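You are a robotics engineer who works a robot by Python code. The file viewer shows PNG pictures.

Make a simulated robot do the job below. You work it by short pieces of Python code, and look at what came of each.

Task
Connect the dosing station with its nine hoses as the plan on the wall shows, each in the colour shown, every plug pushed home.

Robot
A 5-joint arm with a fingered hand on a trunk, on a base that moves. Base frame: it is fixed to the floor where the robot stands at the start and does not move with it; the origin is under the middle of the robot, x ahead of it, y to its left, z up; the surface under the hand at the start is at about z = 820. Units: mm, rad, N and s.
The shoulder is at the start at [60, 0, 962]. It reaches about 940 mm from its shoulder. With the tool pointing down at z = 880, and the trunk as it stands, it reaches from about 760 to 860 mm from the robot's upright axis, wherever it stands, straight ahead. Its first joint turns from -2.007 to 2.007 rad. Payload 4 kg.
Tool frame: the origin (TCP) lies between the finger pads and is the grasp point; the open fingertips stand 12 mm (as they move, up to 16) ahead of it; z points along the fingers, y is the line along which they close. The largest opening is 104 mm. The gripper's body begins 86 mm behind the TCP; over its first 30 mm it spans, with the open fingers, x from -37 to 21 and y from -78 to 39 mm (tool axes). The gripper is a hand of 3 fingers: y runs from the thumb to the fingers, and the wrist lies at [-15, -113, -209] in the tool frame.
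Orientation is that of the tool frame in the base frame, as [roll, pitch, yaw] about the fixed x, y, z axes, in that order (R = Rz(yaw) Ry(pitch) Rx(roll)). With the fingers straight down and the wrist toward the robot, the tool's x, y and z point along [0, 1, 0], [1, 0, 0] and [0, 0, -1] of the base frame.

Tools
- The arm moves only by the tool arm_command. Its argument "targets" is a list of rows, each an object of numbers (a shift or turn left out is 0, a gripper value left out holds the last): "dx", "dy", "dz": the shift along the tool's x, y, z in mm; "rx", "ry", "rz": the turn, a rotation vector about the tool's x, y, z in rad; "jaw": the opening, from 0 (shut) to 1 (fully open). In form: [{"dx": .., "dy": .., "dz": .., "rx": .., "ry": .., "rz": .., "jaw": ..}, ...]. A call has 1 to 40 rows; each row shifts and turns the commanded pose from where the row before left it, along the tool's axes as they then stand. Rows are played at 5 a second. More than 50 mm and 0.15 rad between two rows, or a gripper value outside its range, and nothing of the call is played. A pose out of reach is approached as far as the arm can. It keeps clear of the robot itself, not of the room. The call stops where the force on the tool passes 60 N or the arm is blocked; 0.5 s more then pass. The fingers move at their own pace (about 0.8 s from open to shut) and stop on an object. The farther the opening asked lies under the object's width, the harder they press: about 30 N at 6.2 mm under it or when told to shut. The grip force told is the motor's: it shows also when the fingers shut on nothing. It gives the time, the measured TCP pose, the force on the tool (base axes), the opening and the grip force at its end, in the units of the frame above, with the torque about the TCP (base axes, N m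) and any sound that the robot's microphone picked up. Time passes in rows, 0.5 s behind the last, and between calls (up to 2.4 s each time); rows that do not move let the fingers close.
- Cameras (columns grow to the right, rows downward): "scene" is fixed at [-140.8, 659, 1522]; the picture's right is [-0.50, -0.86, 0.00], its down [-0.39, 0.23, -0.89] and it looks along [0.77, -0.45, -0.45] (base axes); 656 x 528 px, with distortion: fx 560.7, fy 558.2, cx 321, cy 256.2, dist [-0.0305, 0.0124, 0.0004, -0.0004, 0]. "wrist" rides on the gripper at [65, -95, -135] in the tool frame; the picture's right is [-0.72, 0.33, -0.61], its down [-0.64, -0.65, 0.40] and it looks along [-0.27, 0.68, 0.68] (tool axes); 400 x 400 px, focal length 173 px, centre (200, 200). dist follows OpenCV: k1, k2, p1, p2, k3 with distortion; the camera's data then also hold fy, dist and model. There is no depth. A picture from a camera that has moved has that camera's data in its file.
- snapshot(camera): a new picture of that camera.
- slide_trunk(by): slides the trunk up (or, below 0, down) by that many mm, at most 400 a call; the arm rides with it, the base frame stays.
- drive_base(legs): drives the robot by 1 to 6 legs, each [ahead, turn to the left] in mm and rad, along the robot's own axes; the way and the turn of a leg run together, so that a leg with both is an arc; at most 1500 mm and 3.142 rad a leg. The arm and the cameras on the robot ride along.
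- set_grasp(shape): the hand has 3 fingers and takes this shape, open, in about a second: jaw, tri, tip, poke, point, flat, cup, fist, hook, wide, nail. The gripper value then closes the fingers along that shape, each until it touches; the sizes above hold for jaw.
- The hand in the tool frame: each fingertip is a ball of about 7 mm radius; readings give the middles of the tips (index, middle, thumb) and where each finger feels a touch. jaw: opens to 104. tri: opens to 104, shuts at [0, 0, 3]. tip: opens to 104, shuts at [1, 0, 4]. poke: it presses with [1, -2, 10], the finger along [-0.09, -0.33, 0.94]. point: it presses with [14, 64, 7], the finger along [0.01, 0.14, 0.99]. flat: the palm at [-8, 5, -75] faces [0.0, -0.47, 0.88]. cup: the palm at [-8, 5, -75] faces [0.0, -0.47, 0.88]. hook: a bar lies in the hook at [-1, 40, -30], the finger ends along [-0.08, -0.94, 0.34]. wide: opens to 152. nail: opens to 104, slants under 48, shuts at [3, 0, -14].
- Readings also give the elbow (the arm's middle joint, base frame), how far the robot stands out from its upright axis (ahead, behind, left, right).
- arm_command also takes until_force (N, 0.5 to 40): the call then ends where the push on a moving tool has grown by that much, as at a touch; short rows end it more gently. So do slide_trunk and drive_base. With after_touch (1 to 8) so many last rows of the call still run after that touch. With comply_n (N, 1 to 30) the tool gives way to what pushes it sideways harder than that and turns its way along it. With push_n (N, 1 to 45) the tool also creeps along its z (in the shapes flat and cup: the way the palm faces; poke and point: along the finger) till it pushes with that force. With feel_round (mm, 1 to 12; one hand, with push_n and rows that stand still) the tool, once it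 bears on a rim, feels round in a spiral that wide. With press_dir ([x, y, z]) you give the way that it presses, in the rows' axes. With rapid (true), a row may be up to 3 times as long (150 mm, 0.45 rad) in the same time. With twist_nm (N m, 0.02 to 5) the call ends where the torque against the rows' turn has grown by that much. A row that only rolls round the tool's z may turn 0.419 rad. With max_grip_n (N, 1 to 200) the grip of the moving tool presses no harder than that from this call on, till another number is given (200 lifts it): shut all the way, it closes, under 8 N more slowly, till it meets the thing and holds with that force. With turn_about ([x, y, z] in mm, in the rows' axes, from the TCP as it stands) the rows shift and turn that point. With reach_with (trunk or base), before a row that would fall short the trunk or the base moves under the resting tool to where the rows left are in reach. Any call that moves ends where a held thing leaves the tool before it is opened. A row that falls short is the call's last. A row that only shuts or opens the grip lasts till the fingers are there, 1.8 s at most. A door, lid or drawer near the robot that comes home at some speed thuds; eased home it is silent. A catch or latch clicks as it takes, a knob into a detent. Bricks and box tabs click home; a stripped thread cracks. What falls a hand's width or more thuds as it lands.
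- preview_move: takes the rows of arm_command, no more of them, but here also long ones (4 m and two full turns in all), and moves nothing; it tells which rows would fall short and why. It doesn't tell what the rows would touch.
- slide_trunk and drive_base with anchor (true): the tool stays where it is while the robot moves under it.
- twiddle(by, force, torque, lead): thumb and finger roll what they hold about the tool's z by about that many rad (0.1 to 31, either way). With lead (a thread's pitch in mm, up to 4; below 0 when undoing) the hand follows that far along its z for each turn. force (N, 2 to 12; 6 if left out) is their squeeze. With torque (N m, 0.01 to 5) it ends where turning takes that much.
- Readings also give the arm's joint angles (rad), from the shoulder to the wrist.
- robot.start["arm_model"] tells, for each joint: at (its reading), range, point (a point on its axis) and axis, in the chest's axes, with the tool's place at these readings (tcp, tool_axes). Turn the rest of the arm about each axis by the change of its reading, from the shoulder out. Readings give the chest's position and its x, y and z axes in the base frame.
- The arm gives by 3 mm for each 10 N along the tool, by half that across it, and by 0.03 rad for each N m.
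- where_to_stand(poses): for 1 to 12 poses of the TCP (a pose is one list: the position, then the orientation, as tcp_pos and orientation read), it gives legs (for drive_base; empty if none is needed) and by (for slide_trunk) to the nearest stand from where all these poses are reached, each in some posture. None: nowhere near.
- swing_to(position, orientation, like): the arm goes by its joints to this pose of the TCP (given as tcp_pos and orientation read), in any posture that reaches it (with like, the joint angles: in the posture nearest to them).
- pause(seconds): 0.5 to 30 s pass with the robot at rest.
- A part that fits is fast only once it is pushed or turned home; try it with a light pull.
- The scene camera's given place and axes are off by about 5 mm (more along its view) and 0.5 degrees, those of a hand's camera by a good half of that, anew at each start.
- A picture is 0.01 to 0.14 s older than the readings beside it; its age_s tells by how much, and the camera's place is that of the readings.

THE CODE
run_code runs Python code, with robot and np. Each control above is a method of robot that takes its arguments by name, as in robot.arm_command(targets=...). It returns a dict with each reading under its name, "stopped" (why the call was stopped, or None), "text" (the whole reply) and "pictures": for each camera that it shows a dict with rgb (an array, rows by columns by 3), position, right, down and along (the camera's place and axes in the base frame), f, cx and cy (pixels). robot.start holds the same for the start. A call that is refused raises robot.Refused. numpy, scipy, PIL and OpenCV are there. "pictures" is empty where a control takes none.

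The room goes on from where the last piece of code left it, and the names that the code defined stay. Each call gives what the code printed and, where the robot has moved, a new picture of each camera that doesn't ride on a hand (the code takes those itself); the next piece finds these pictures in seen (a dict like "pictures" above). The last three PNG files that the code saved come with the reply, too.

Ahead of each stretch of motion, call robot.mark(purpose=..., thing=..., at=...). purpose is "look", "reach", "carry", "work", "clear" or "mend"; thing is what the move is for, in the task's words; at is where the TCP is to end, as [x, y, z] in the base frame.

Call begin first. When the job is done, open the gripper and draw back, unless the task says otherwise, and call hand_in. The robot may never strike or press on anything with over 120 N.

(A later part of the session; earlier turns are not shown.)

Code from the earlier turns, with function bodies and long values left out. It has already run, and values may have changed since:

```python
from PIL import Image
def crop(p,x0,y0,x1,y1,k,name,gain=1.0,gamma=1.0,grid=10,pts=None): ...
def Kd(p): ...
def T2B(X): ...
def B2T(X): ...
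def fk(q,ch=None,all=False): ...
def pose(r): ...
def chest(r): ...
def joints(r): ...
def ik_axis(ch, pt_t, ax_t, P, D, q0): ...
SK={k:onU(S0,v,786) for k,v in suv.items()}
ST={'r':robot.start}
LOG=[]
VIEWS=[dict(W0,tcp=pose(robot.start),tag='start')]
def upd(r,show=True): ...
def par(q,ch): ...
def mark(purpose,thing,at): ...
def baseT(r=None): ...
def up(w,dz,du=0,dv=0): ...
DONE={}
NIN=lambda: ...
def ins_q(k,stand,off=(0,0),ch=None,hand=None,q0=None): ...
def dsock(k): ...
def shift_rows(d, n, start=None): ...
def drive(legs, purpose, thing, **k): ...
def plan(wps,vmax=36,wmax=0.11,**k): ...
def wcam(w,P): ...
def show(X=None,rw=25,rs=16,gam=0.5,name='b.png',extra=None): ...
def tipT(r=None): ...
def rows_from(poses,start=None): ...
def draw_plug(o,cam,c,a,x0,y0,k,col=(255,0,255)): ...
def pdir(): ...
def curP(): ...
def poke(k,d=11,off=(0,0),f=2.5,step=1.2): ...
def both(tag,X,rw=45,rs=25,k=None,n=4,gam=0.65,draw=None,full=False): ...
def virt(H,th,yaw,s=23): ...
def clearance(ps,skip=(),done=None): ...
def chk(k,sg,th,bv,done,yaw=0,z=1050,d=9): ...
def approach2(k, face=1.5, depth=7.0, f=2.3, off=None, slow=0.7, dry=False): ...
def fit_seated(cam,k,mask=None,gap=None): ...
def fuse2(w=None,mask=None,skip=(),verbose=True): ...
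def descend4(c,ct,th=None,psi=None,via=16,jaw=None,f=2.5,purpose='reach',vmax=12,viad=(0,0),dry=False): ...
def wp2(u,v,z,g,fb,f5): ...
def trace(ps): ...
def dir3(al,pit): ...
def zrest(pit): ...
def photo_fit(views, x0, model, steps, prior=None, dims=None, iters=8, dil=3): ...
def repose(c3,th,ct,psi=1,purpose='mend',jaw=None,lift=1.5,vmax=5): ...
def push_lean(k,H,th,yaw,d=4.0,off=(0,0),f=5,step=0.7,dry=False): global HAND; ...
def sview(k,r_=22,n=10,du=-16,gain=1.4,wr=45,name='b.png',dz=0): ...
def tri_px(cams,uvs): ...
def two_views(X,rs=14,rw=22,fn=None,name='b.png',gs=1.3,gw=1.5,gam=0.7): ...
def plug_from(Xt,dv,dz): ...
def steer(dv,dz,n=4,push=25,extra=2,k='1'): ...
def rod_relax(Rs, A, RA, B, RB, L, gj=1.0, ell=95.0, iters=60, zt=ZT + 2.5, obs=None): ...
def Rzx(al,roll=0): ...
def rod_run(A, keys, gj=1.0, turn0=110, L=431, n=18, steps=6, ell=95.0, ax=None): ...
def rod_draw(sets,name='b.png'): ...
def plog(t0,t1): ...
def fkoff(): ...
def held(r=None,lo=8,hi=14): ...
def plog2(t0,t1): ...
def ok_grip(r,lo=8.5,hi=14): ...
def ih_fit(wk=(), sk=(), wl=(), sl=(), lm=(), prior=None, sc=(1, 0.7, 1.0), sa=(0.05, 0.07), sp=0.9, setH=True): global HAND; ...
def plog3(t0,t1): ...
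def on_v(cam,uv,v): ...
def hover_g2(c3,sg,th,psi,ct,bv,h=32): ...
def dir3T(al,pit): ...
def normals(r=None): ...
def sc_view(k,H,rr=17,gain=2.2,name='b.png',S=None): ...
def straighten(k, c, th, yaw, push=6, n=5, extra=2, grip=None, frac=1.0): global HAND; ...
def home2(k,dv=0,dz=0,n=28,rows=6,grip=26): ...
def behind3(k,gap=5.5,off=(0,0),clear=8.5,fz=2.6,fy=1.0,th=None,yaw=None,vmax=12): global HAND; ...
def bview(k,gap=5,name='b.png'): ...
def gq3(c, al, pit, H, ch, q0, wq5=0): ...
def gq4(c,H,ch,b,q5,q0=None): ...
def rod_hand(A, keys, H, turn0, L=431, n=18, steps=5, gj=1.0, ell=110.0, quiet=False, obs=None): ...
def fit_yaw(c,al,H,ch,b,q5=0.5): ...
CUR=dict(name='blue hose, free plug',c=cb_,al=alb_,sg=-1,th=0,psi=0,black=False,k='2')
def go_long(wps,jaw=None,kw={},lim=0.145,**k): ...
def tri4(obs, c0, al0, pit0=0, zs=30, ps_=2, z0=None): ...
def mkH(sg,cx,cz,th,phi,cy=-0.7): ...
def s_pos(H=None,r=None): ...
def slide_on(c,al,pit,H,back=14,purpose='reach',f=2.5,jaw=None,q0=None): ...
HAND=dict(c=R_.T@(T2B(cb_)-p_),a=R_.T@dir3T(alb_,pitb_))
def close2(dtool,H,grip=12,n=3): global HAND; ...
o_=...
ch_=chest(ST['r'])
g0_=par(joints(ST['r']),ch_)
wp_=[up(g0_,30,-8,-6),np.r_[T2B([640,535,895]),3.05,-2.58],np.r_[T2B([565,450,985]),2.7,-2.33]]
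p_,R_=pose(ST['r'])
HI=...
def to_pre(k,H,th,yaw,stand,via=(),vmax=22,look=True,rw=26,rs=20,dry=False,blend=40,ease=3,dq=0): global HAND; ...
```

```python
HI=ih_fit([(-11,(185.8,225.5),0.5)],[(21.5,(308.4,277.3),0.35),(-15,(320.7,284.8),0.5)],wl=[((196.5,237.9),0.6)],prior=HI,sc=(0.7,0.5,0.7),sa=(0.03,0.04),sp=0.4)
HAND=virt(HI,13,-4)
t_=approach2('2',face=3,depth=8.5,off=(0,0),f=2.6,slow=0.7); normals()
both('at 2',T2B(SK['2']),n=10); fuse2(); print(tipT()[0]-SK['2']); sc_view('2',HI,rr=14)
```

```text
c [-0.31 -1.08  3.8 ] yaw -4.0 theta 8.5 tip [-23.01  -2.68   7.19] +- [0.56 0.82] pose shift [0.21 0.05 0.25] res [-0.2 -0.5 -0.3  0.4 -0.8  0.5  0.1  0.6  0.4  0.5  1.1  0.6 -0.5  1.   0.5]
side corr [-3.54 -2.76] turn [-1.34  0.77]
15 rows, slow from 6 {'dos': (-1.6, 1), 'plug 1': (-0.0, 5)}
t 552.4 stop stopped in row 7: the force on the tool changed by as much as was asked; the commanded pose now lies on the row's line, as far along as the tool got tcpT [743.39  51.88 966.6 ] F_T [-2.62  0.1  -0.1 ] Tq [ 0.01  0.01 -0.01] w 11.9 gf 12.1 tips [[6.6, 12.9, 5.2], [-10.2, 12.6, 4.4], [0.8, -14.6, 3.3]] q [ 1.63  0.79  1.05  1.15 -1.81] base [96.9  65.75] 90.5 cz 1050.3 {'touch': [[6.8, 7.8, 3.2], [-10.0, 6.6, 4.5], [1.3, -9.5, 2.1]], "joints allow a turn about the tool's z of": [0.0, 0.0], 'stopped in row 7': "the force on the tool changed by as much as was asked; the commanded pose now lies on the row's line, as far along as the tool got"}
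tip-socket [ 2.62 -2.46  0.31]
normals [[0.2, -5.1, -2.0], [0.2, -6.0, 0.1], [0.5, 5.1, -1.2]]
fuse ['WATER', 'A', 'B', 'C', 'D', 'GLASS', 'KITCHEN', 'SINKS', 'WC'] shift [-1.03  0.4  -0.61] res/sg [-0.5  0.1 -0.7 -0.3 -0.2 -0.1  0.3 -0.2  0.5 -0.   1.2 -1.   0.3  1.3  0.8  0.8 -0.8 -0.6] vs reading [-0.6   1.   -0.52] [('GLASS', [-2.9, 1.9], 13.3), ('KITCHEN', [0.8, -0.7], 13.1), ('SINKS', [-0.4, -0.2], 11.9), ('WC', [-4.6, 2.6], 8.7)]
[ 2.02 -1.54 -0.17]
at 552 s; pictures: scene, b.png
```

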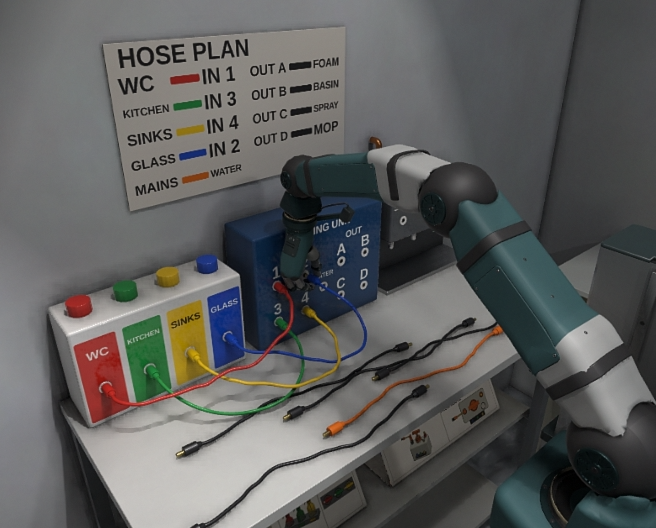

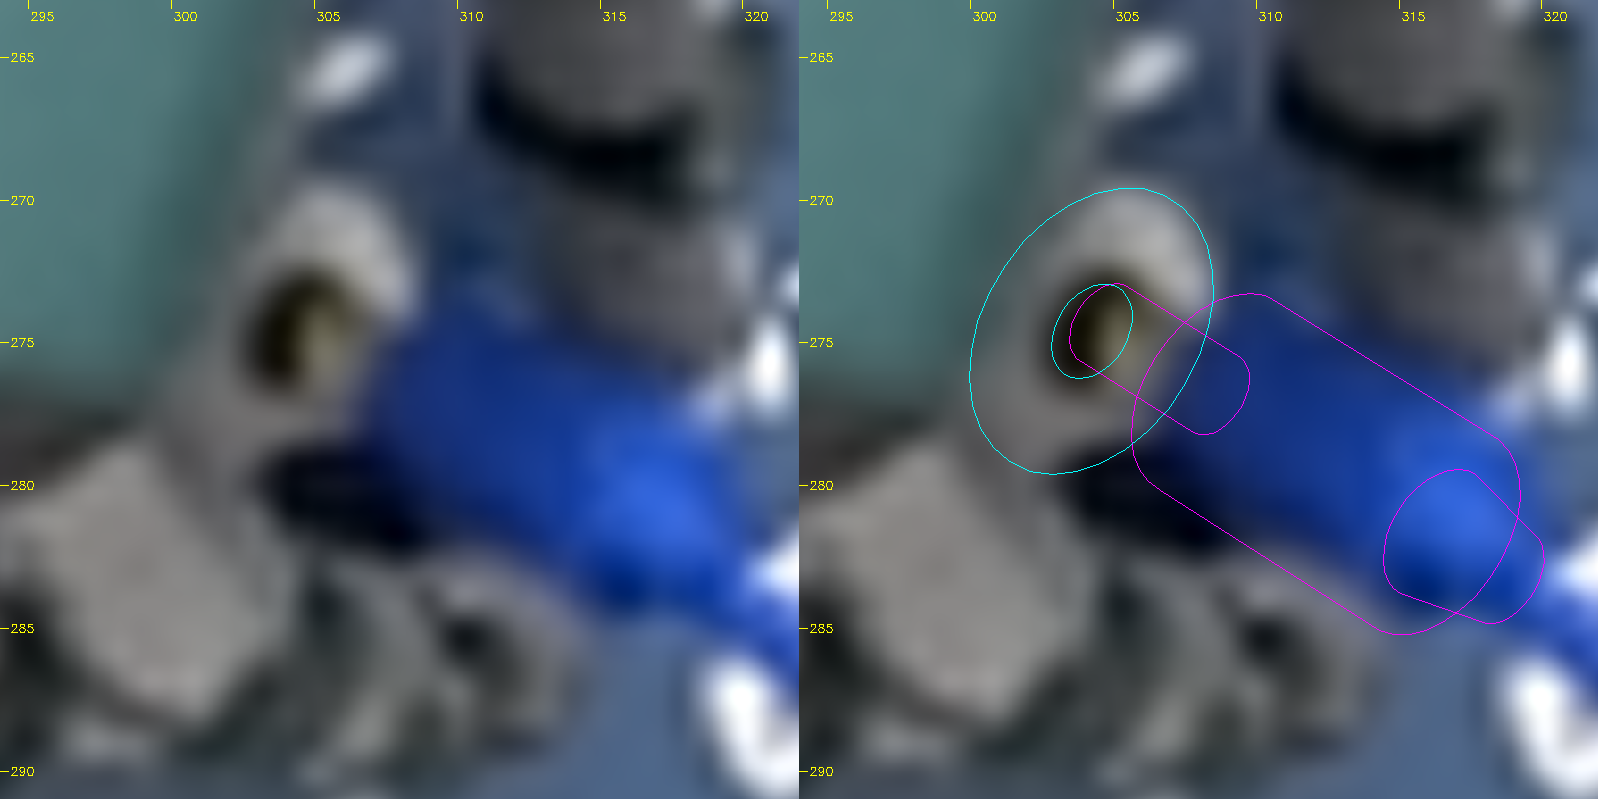

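```python
def poke2(k,off,d=5.0,back=1.5,f=2.6,step=0.7):
    ch=chest(ST['r']); q=joints(ST['r']); pt=HAND['c']+23*HAND['a']; pf,Rf=fk(q,ch); P=pf+Rf@pt; D=Rf@HAND['a']; ps=[]; o=T2B([0,off[0],off[1]])
    for s_,fr in [(-back,0.4),(-back,1.0)]+[(s,1.0) for s in np.arange(-back+step,d+1e-6,step)]:
        q,e=ik_axis(ch,pt,HAND['a'],P+o*fr+NIN()*s_,D,q); assert e<0.05; ps.append(fk(q,ch))
    mark('work','push the plug into '+k,ps[-1][0])
    r=upd(robot.arm_command(targets=rows_from(ps,start=(pf,Rf)),until_force=f)); t=tipT()[0]-SK[k]; print('tip-socket',t); normals(); return t
t_=poke2('2',(2.0,0.1),d=6,back=1.2,f=2.6)
both('at 2',T2B(SK['2']),n=10); fuse2(verbose=False); print(tipT()[0]-SK['2']); sc_view('2',HI,rr=14)
```

```text
t 554.1 stop stopped in row 6: the force on the tool changed by as much as was asked; the commanded pose now lies on the row's line, as far along as the tool got tcpT [741.78  53.25 965.8 ] F_T [-0.06 -0.4   0.3 ] Tq [0.04 0.   0.02] w 12.5 gf 11.8 tips [[5.7, 11.8, 3.8], [-11.0, 12.1, 2.9], [1.4, -15.2, 2.6]] q [ 1.63  0.79  1.06  1.15 -1.81] base [96.9  65.75] 90.5 cz 1050.3 {'touch': [[6.2, 7.0, 3.0], [-9.9, 6.8, 4.8], [-0.3, -9.4, 3.2]], "joints allow a turn about the tool's z of": [0.0, 0.0], 'stopped in row 6': "the force on the tool changed by as much as was asked; the commanded pose now lies on the row's line, as far along as the tool got"}
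tip-socket [ 1.01 -1.07 -0.43]
normals [[0.5, -4.8, -0.8], [1.1, -5.3, 1.9], [-1.7, 5.8, 0.6]]
[ 1.46 -0.54 -0.43]
at 554 s; pictures: scene, b.png
```

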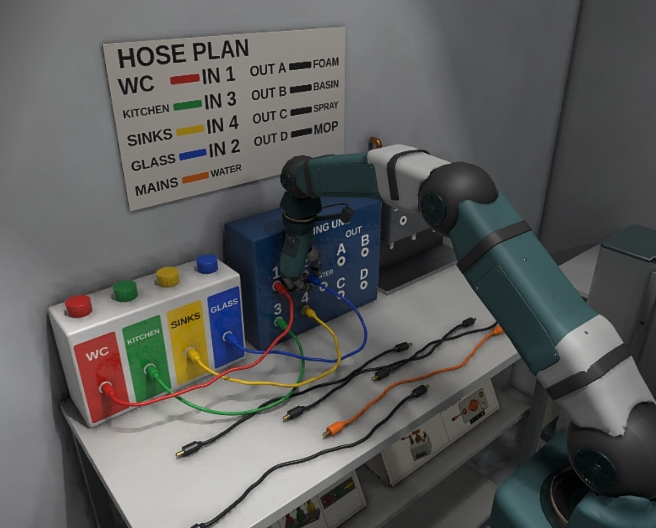

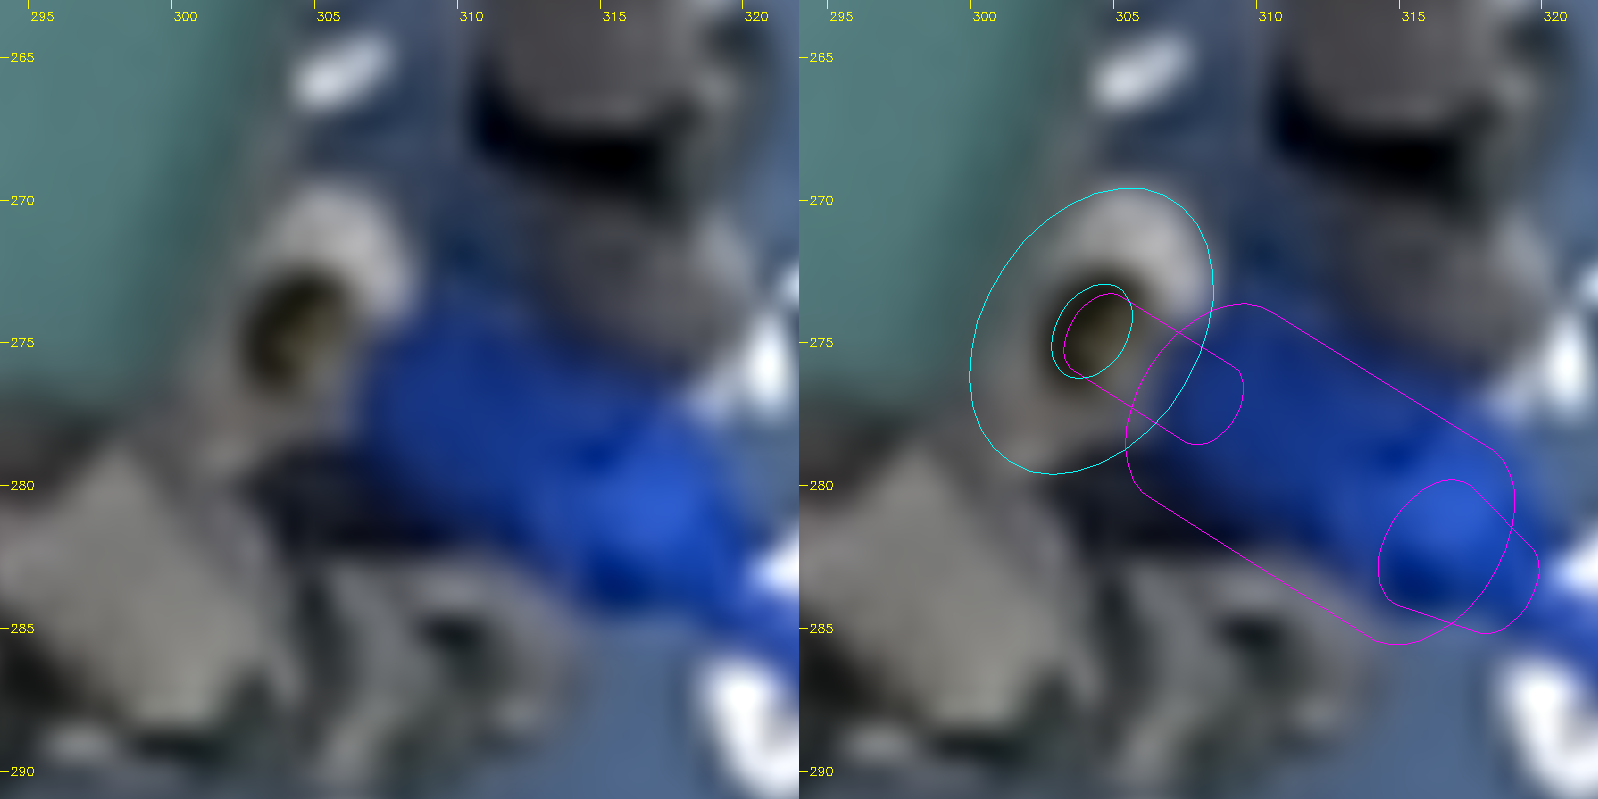

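```python
t_=poke('2',d=6.3,off=(0.7,0.4),f=3.2,step=0.7); normals()
both('at 2',T2B(SK['2']),n=10); fuse2(verbose=False); print(tipT()[0]-SK['2']); sc_view('2',HI,rr=14)
```

```text
t 555.4 stop stopped in row 4: the force on the tool changed by as much as was asked; the commanded pose now lies on the row's line, as far along as the tool got tcpT [741.94  53.63 966.  ] F_T [-1.72 -0.64  0.9 ] Tq [0.01 0.02 0.04] w 13.2 gf 12.3 tips [[5.9, 12.3, 3.4], [-11.0, 12.1, 2.9], [-0.3, -15.2, 3.3]] q [ 1.63  0.79  1.06  1.15 -1.81] base [96.9  65.75] 90.5 cz 1050.3 {'touch': [[5.7, 6.7, 2.5], [-9.8, 7.5, 3.8], [-0.5, -10.4, 3.1]], "joints allow a turn about the tool's z of": [0.0, 0.0], 'stopped in row 4': "the force on the tool changed by as much as was asked; the commanded pose now lies on the row's line, as far along as the tool got"}
tip-socket [ 1.17 -0.69 -0.23]
normals [[-0.2, -5.6, -0.9], [1.2, -4.6, 0.9], [-0.2, 4.8, -0.2]]
[ 1.68 -0.21 -0.26]
at 555 s; pictures: scene, b.png
```

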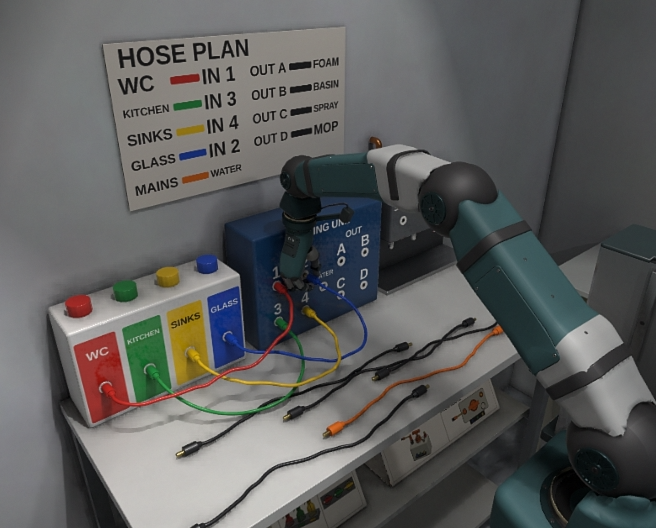

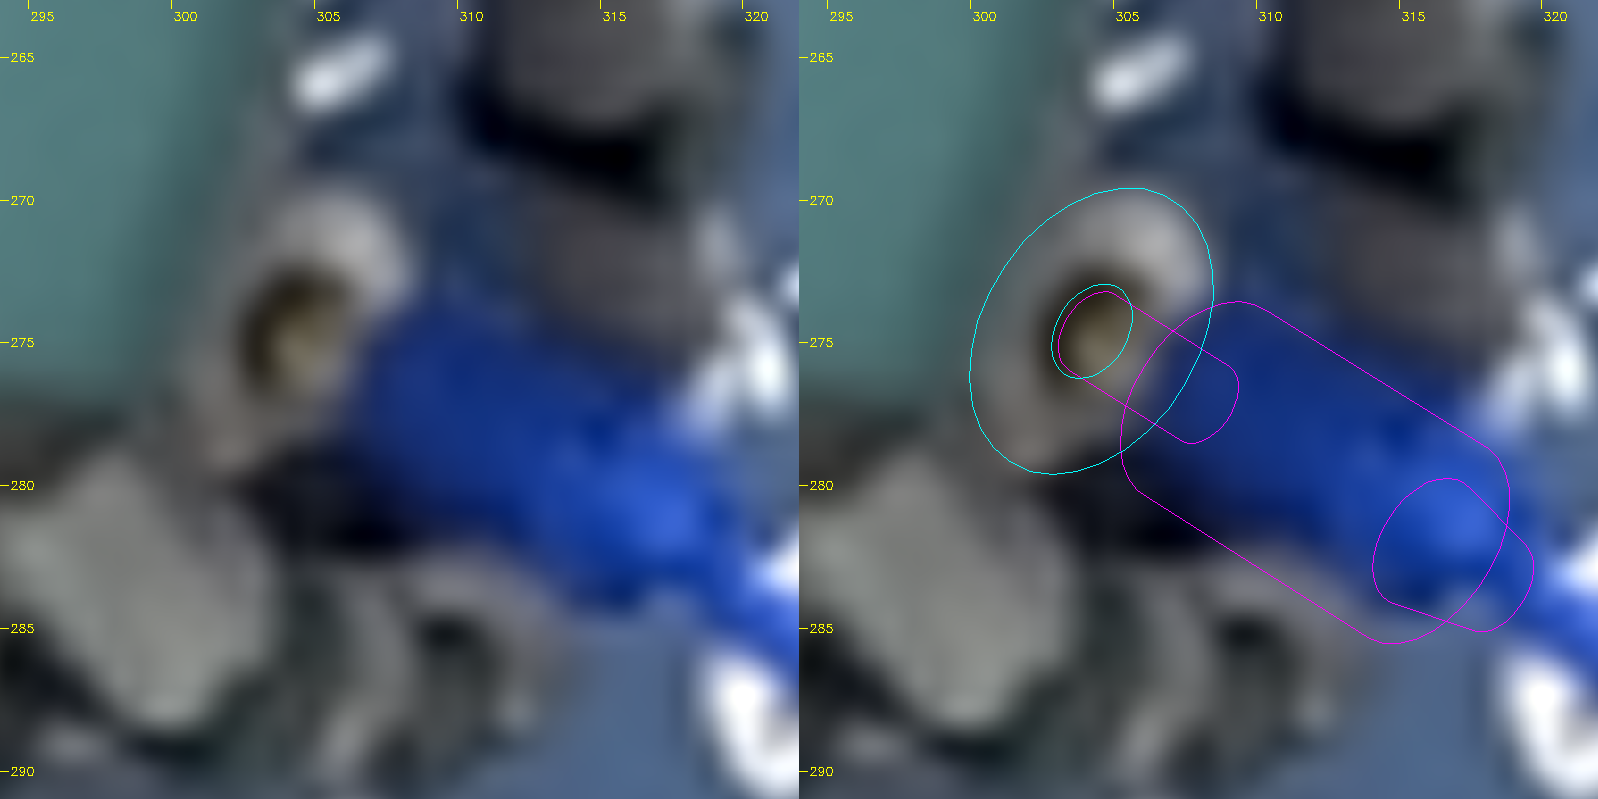

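```python
def wcmp(tags,c=(192,229),rr=17,H=None,gain=1.6,name='b.png'):
    ims=[]
    for w in tags:
        cam=wcam(w,w['P']); kk=240/rr; o=crop(cam,c[0]-rr,c[1]-rr,c[0]+rr,c[1]+rr,kk,None,gamma=0.6,gain=gain,grid=5)[:479,:479]; o2=o.copy(); p,R=w['P']; h=H or HI
        draw_plug(o2,cam,p+R@h['c'],R@h['a'],c[0]-rr,c[1]-rr,kk); ims.append(np.vstack([o,o2]))
    Image.fromarray(np.hstack(ims)).save(name)
print([v.get('tag') for v in VIEWS[-5:]]); wcmp(VIEWS[-4:],gain=2.0)
```

```text
['carry', 'pre 2', 'at 2', 'at 2', 'at 2']
at 555 s; pictures: b.png
```

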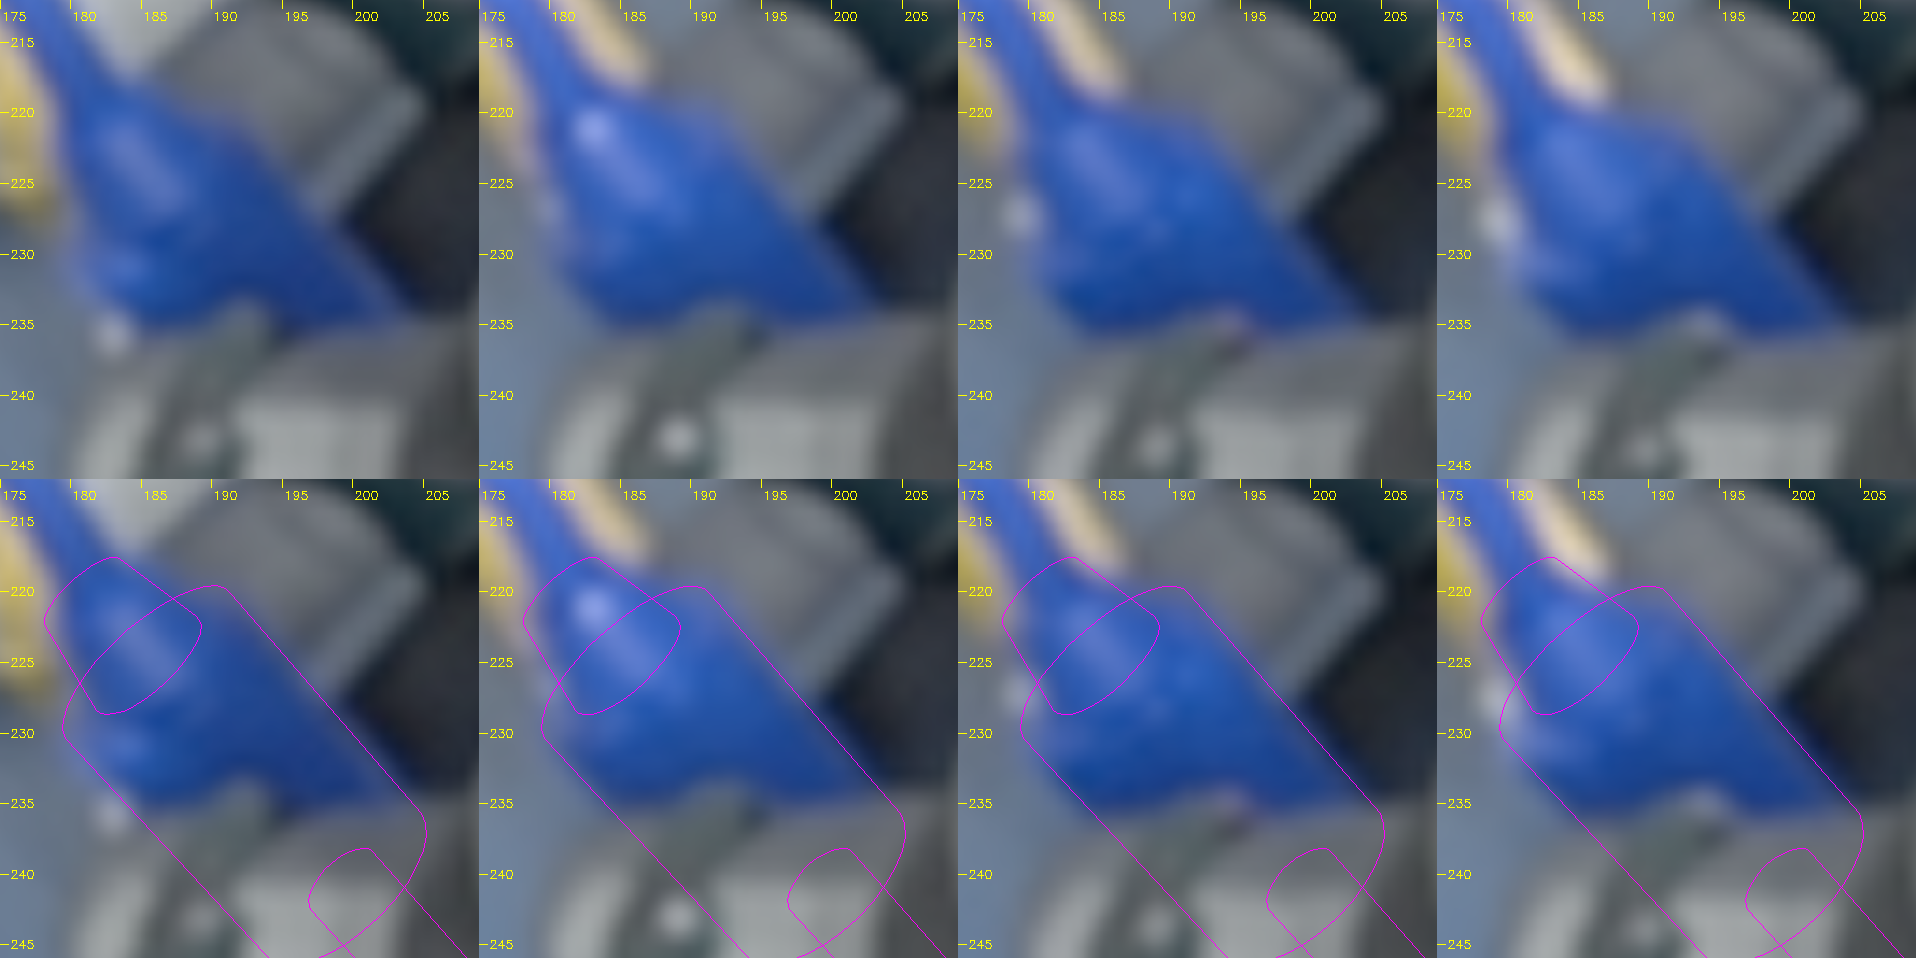

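```python
def dither(k,r=1.3,a0=135,turn=-360,n=8,push=2.5,extra=2):
    ch=chest(ST['r']); q=joints(ST['r']); pt=HAND['c']+23*HAND['a']; pf,Rf=fk(q,ch); P=pf+Rf@pt; D=Rf@HAND['a']; ps=[]
    for o in [r*np.array([0,1.15*np.cos(a),np.sin(a)]) for a in np.radians(a0+turn*np.arange(n)/n)]+[np.zeros(3)]:
        q,e=ik_axis(ch,pt,HAND['a'],P+T2B(o),D,q); assert e<0.05; ps.append(fk(q,ch))
    mark('work','push the plug into '+k,pose(ST['r'])[0]+NIN()*5)
    r_=upd(robot.arm_command(targets=rows_from(ps,start=(pf,Rf))+[{}]*extra,push_n=push,press_dir=pdir())); t=tipT()[0]-SK[k]; print('tip-socket',t); normals(); return t
t_=dither('2')
both('at 2',T2B(SK['2']),n=10); fuse2(verbose=False); print(tipT()[0]-SK['2']); sc_view('2',HI,rr=14)
```

```text
t 557.8 stop None tcpT [744.07  54.31 967.2 ] F_T [-1.55 -0.87  1.3 ] Tq [ 0.02 -0.01  0.03] w 13.0 gf 11.7 tips [[5.9, 12.3, 3.4], [-11.0, 12.1, 2.9], [-0.3, -15.2, 3.3]] q [ 1.63  0.8   1.05  1.16 -1.81] base [96.8  65.77] 90.5 cz 1050.3 {'mean force': [-1.17, -0.38, 0.28], 'touch': [[5.8, 6.9, 2.7], [-11.4, 6.5, 4.0], [-0.3, -9.5, 3.6]], "joints allow a turn about the tool's z of": [0.0, 0.0]}
tip-socket [ 3.3  -0.01  0.97]
normals [[-0.1, -5.4, -0.7], [-0.4, -5.6, 1.1], [0.0, 5.7, 0.3]]
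[ 2.68  0.1  -0.11]
at 558 s; pictures: scene, b.png
```

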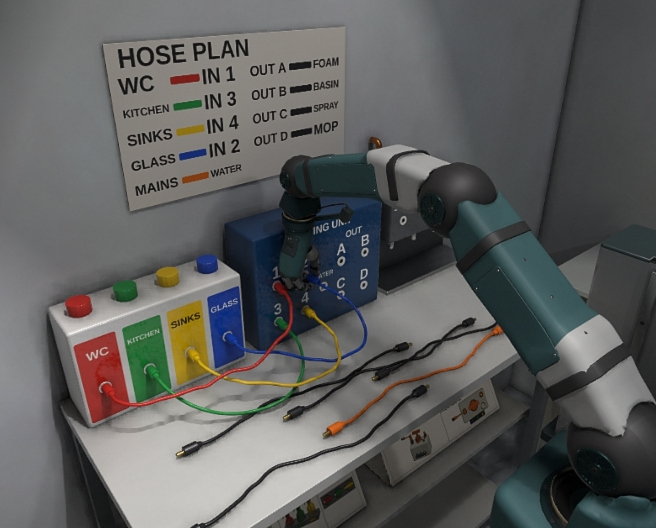

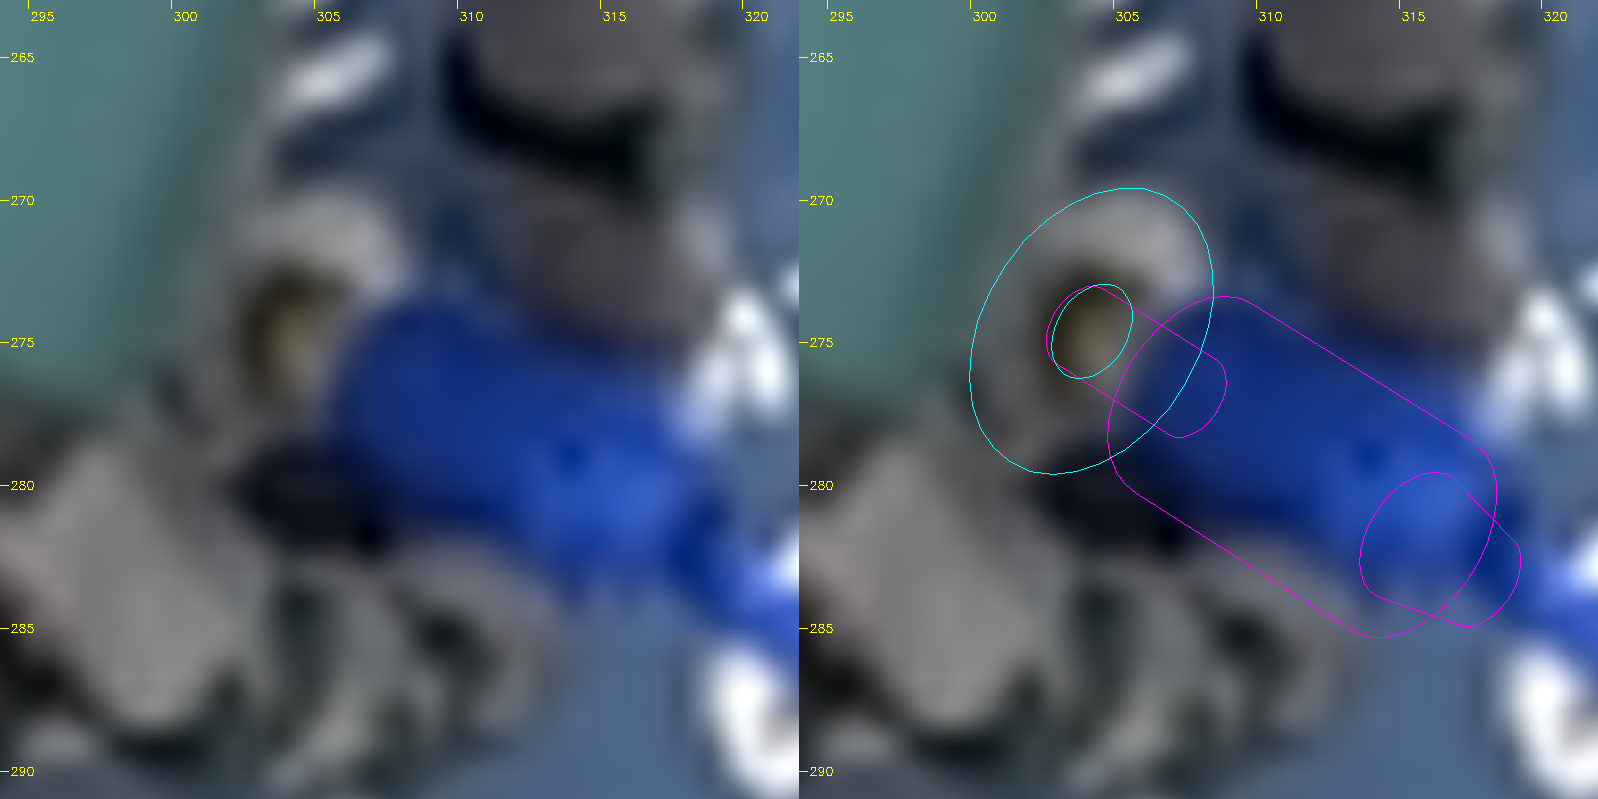

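```python
t_=poke('2',d=7,f=5,step=1.0); normals()
both('at 2',T2B(SK['2']),n=10); fuse2(verbose=False); print(tipT()[0]-SK['2'],clearance([curP()])); sc_view('2',HI,rr=14)
```

```text
t 559.6 stop stopped in row 6: the force on the tool changed by as much as was asked; the commanded pose now lies on the row's line, as far along as the tool got tcpT [747.84  53.83 966.9 ] F_T [-0.98 -1.77  0.1 ] Tq [0.1  0.05 0.03] w 12.2 gf 12.1 tips [[5.9, 12.0, 3.9], [-11.0, 12.1, 2.9], [-0.3, -15.2, 3.3]] q [ 1.63  0.81  1.02  1.18 -1.82] base [96.9  65.75] 90.5 cz 1049.4 {'touch': [[5.6, 7.2, 2.9], [-11.0, 7.9, 4.3], [0.7, -9.4, 3.1]], "joints allow a turn about the tool's z of": [0.0, 0.0], 'stopped in row 6': "the force on the tool changed by as much as was asked; the commanded pose now lies on the row's line, as far along as the tool got"}
tip-socket [ 7.08 -0.36  0.44]
normals [[-0.3, -4.8, -1.0], [0.0, -4.2, 1.4], [1.0, 5.8, -0.2]]
[ 5.78  0.19 -0.37] {'dos': (2.6, 1), 'plug 1': (-1.1, 5)}
at 560 s; pictures: scene, b.png
```

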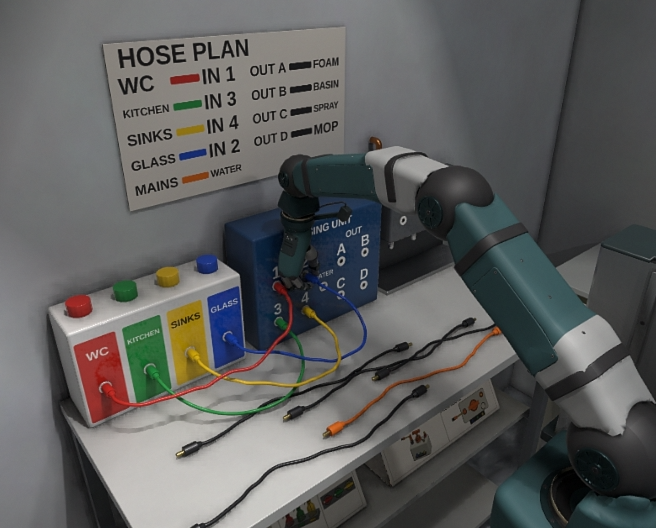

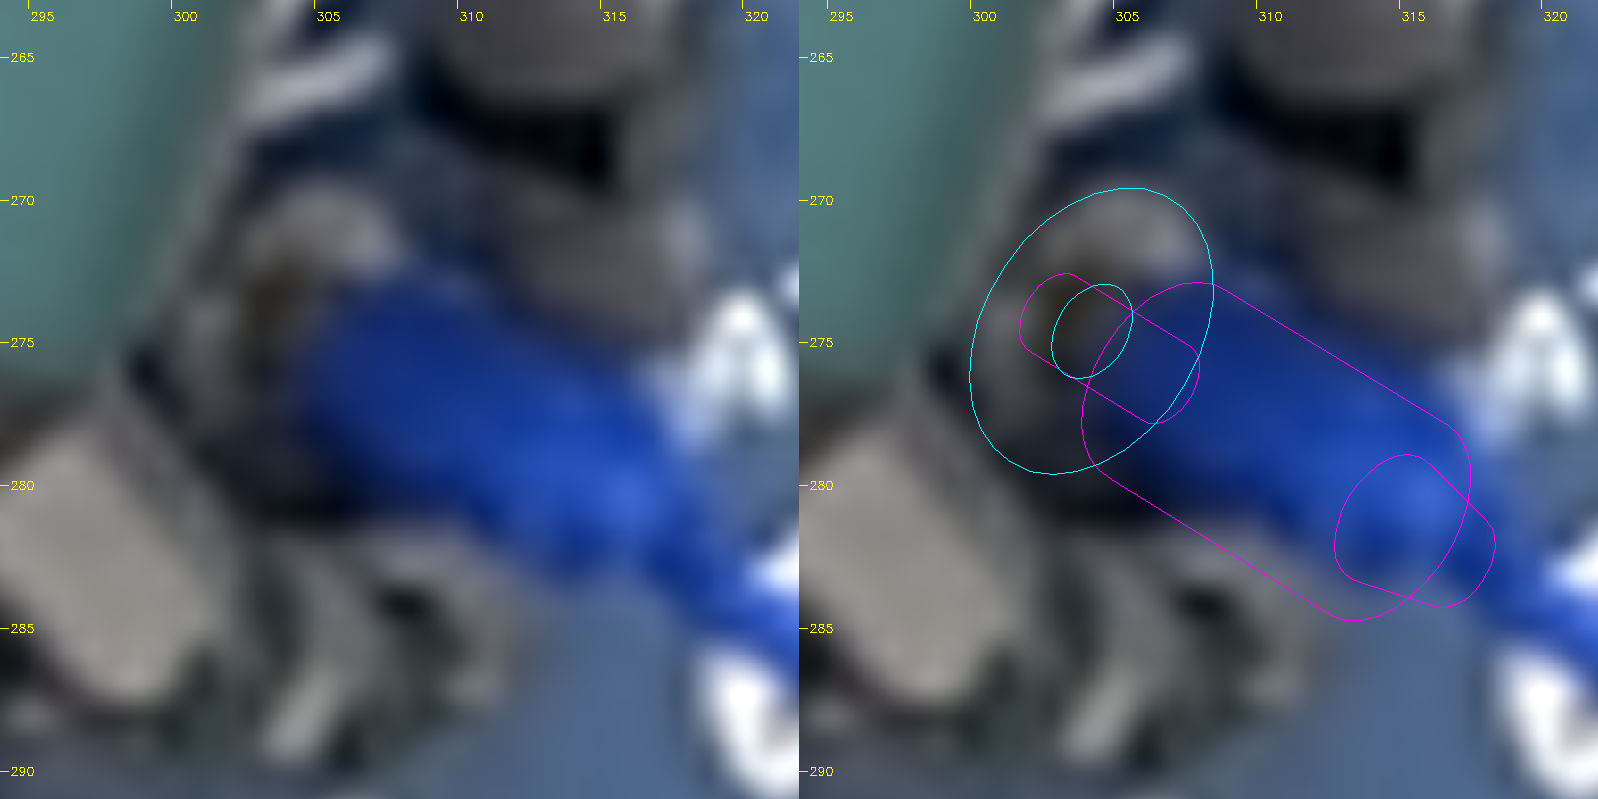

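```python
t_=poke('2',d=4.0,off=(-0.4,0),f=8,step=1.0); normals()
both('at 2',T2B(SK['2']),n=10); fuse2(verbose=False); print(tipT()[0]-SK['2'],clearance([curP()])); sc_view('2',HI,rr=14)
```

```text
t 560.9 stop None tcpT [749.74  54.34 966.4 ] F_T [-6.94 -1.05  0.2 ] Tq [0.11 0.06 0.15] w 12.2 gf 12.3 tips [[5.9, 12.0, 3.9], [-11.0, 12.1, 2.9], [1.0, -14.3, 3.6]] q [ 1.63  0.83  0.99  1.19 -1.82] base [96.8  65.77] 90.5 cz 1049.4 {'touch': [[5.9, 7.5, 3.4], [-11.3, 7.1, 4.1], [0.6, -9.0, 3.2]], "joints allow a turn about the tool's z of": [0.0, 0.0]}
tip-socket [ 8.98  0.24 -0.07]
normals [[0.0, -4.5, -0.5], [-0.3, -5.0, 1.2], [-0.4, 5.3, -0.4]]
[ 8.14  0.1  -0.22] {'dos': (0.3, 1), 'plug 1': (-0.9, 5)}
at 561 s; pictures: scene, b.png
```

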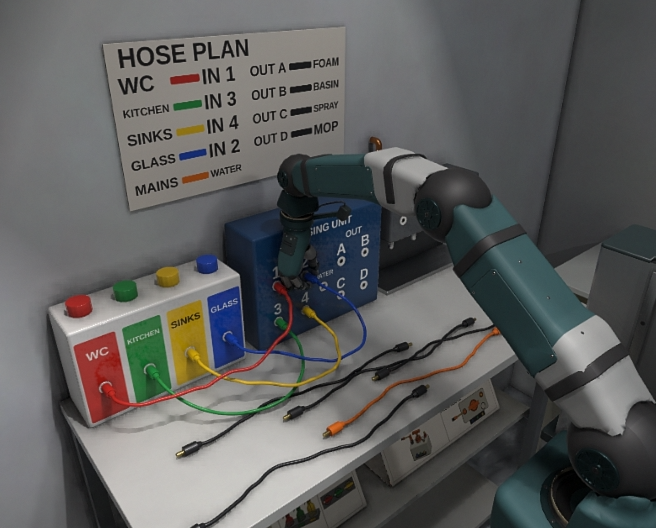

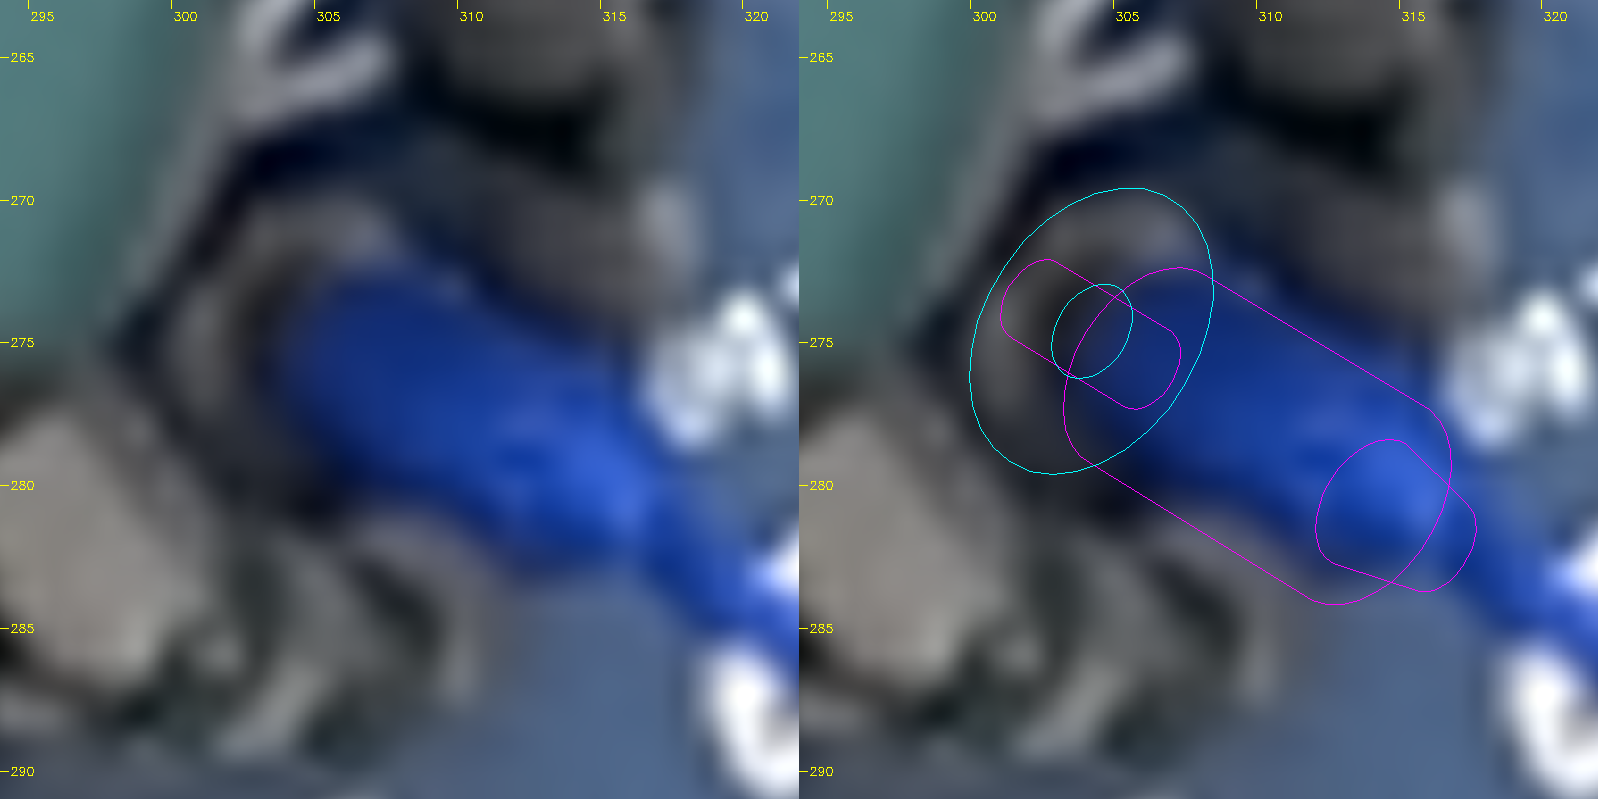

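```python
bview('2',5.5)
for i,l in enumerate(LOG[-6:] if isinstance(LOG,list) else []): print(str(l)[:300])
```

```text
fuse ['WATER', 'A', 'B', 'C', 'D', 'GLASS', 'KITCHEN', 'SINKS', '4', 'WC'] shift [-0.74  0.23 -0.56] res/sg [-0.7  0.  -0.8 -0.5 -0.1 -0.5  0.5 -0.3 -0.1  0.4  1.4 -0.7  0.3  1.3  0.6  0.1  1.2  3.7 -0.9 -0.7] vs reading [-0.81 -0.07 -0.15] [('GLASS', [-1.8, 0.6], 13.2), ('KITCHEN', [2.3, -1.6], 12.9), ('SINKS', [-0.6, 0.1], 10.4), ('4', [0.6, -3.6], 11.2), ('WC', [-3.8, 2.3], 9.3)]
{'stopped': "stopped in row 7: the force on the tool changed by as much as was asked; the commanded pose now lies on the row's line, as far along as the tool got", 'text': "t: 552.4\ntcp_pos: [726.7, 165.0, 966.6]\norientation: [-2.462, 0.136, -2.794]\nforce: [-2.6, -0.3, -0.1]\nwrist_torque: [0.01,
{'stopped': "stopped in row 6: the force on the tool changed by as much as was asked; the commanded pose now lies on the row's line, as far along as the tool got", 'text': "t: 554.1\ntcp_pos: [724.9, 166.1, 965.8]\norientation: [-2.461, 0.138, -2.793]\nforce: [0.0, -0.4, 0.3]\nwrist_torque: [0.04, 0
{'stopped': "stopped in row 4: the force on the tool changed by as much as was asked; the commanded pose now lies on the row's line, as far along as the tool got", 'text': "t: 555.4\ntcp_pos: [725.0, 166.5, 966.0]\norientation: [-2.461, 0.138, -2.793]\nforce: [-1.6, -0.9, 0.9]\nwrist_torque: [0.01, 
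{'stopped': None, 'text': "t: 557.8\ntcp_pos: [727.0, 167.5, 967.2]\norientation: [-2.461, 0.138, -2.793]\nforce: [-1.4, -1.1, 1.3]\nmean force: [-1.17, -0.38, 0.28]\nwrist_torque: [0.02, -0.01, 0.03]\nwidth: 13.0\ngripper_force: 11.7\nshape: jaw\nfingertips: [[5.9, 12.3, 3.4], [-11.0, 12.1, 2.9], [
{'stopped': "stopped in row 6: the force on the tool changed by as much as was asked; the commanded pose now lies on the row's line, as far along as the tool got", 'text': "t: 559.6\ntcp_pos: [730.8, 167.6, 966.9]\norientation: [-2.461, 0.129, -2.788]\nforce: [-0.7, -1.9, 0.1]\nwrist_torque: [0.09, 
{'stopped': None, 'text': "t: 560.9\ntcp_pos: [732.6, 168.4, 966.4]\norientation: [-2.462, 0.129, -2.785]\nforce: [-6.7, -2.1, 0.2]\nwrist_torque: [0.1, 0.08, 0.15]\nwidth: 12.2\ngripper_force: 12.3\nshape: jaw\nfingertips: [[5.9, 12.0, 3.9], [-11.0, 12.1, 2.9], [1.0, -14.3, 3.6]]\ntouch: [[5.9, 7.5
at 561 s; pictures: b.png
```

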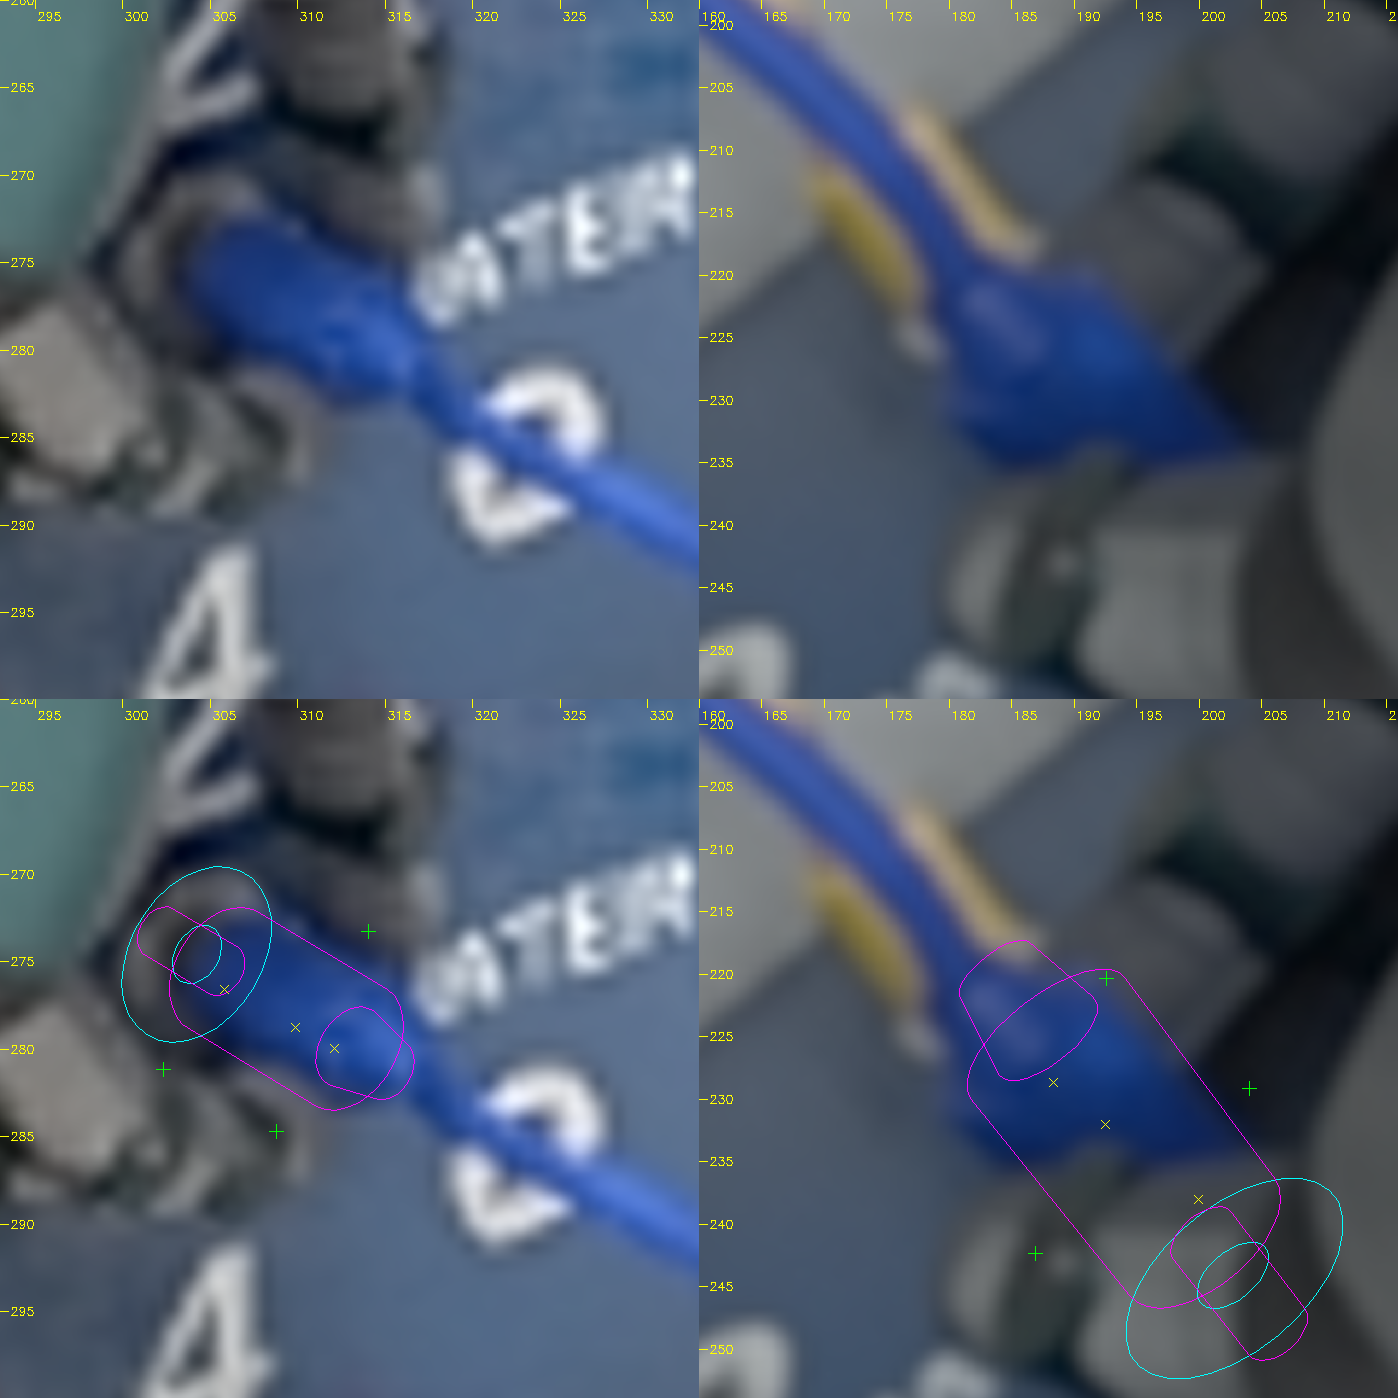

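```python
rows=shift_rows(-NIN()*2.0+T2B([0,-1.0,0]),2); rows[1]['jaw']=0.22; rows+=[{}]
mark('work','push the plug home in 2',pose(ST['r'])[0]-NIN()*2)
r=upd(robot.arm_command(targets=rows))
bview('2',5.5)
```

```text
t 561.9 stop None tcpT [749.9   52.09 965.9 ] F_T [-0.08 -4.44  2.9 ] Tq [ 0.21 -0.    0.05] w 20.1 gf 0.0 tips [[5.8, 16.8, 3.3], [-11.2, 13.8, 3.2], [0.0, -18.6, 3.4]] q [ 1.63  0.82  1.    1.18 -1.82] base [96.88 65.65] 90.5 cz 1049.4 {'touch': [None, [-13.3, 50.3, -38.6], None], "joints allow a turn about the tool's z of": [0.0, 0.0]}
fuse ['WATER', 'A', 'B', 'C', 'D', 'GLASS', 'KITCHEN', 'SINKS', '4', 'WC'] shift [-0.91  0.22 -0.06] res/sg [-0.6 -0.1 -0.3 -0.6 -0.4  0.1  0.4 -0.3  0.1 -0.1  1.6 -0.3  0.3  0.3  0.8  0.3  0.7  4.4 -1.1 -0.4] vs reading [-0.89  0.26  0.36] [('GLASS', [-1.4, -0.2], 13.5), ('KITCHEN', [-0.3, -0.3], 13.6), ('SINKS', [-0.4, -0.5], 10.5), ('4', [1.3, -4.0], 11.0), ('WC', [-3.3, 2.0], 9.4)]
at 562 s; pictures: scene, b.png
```

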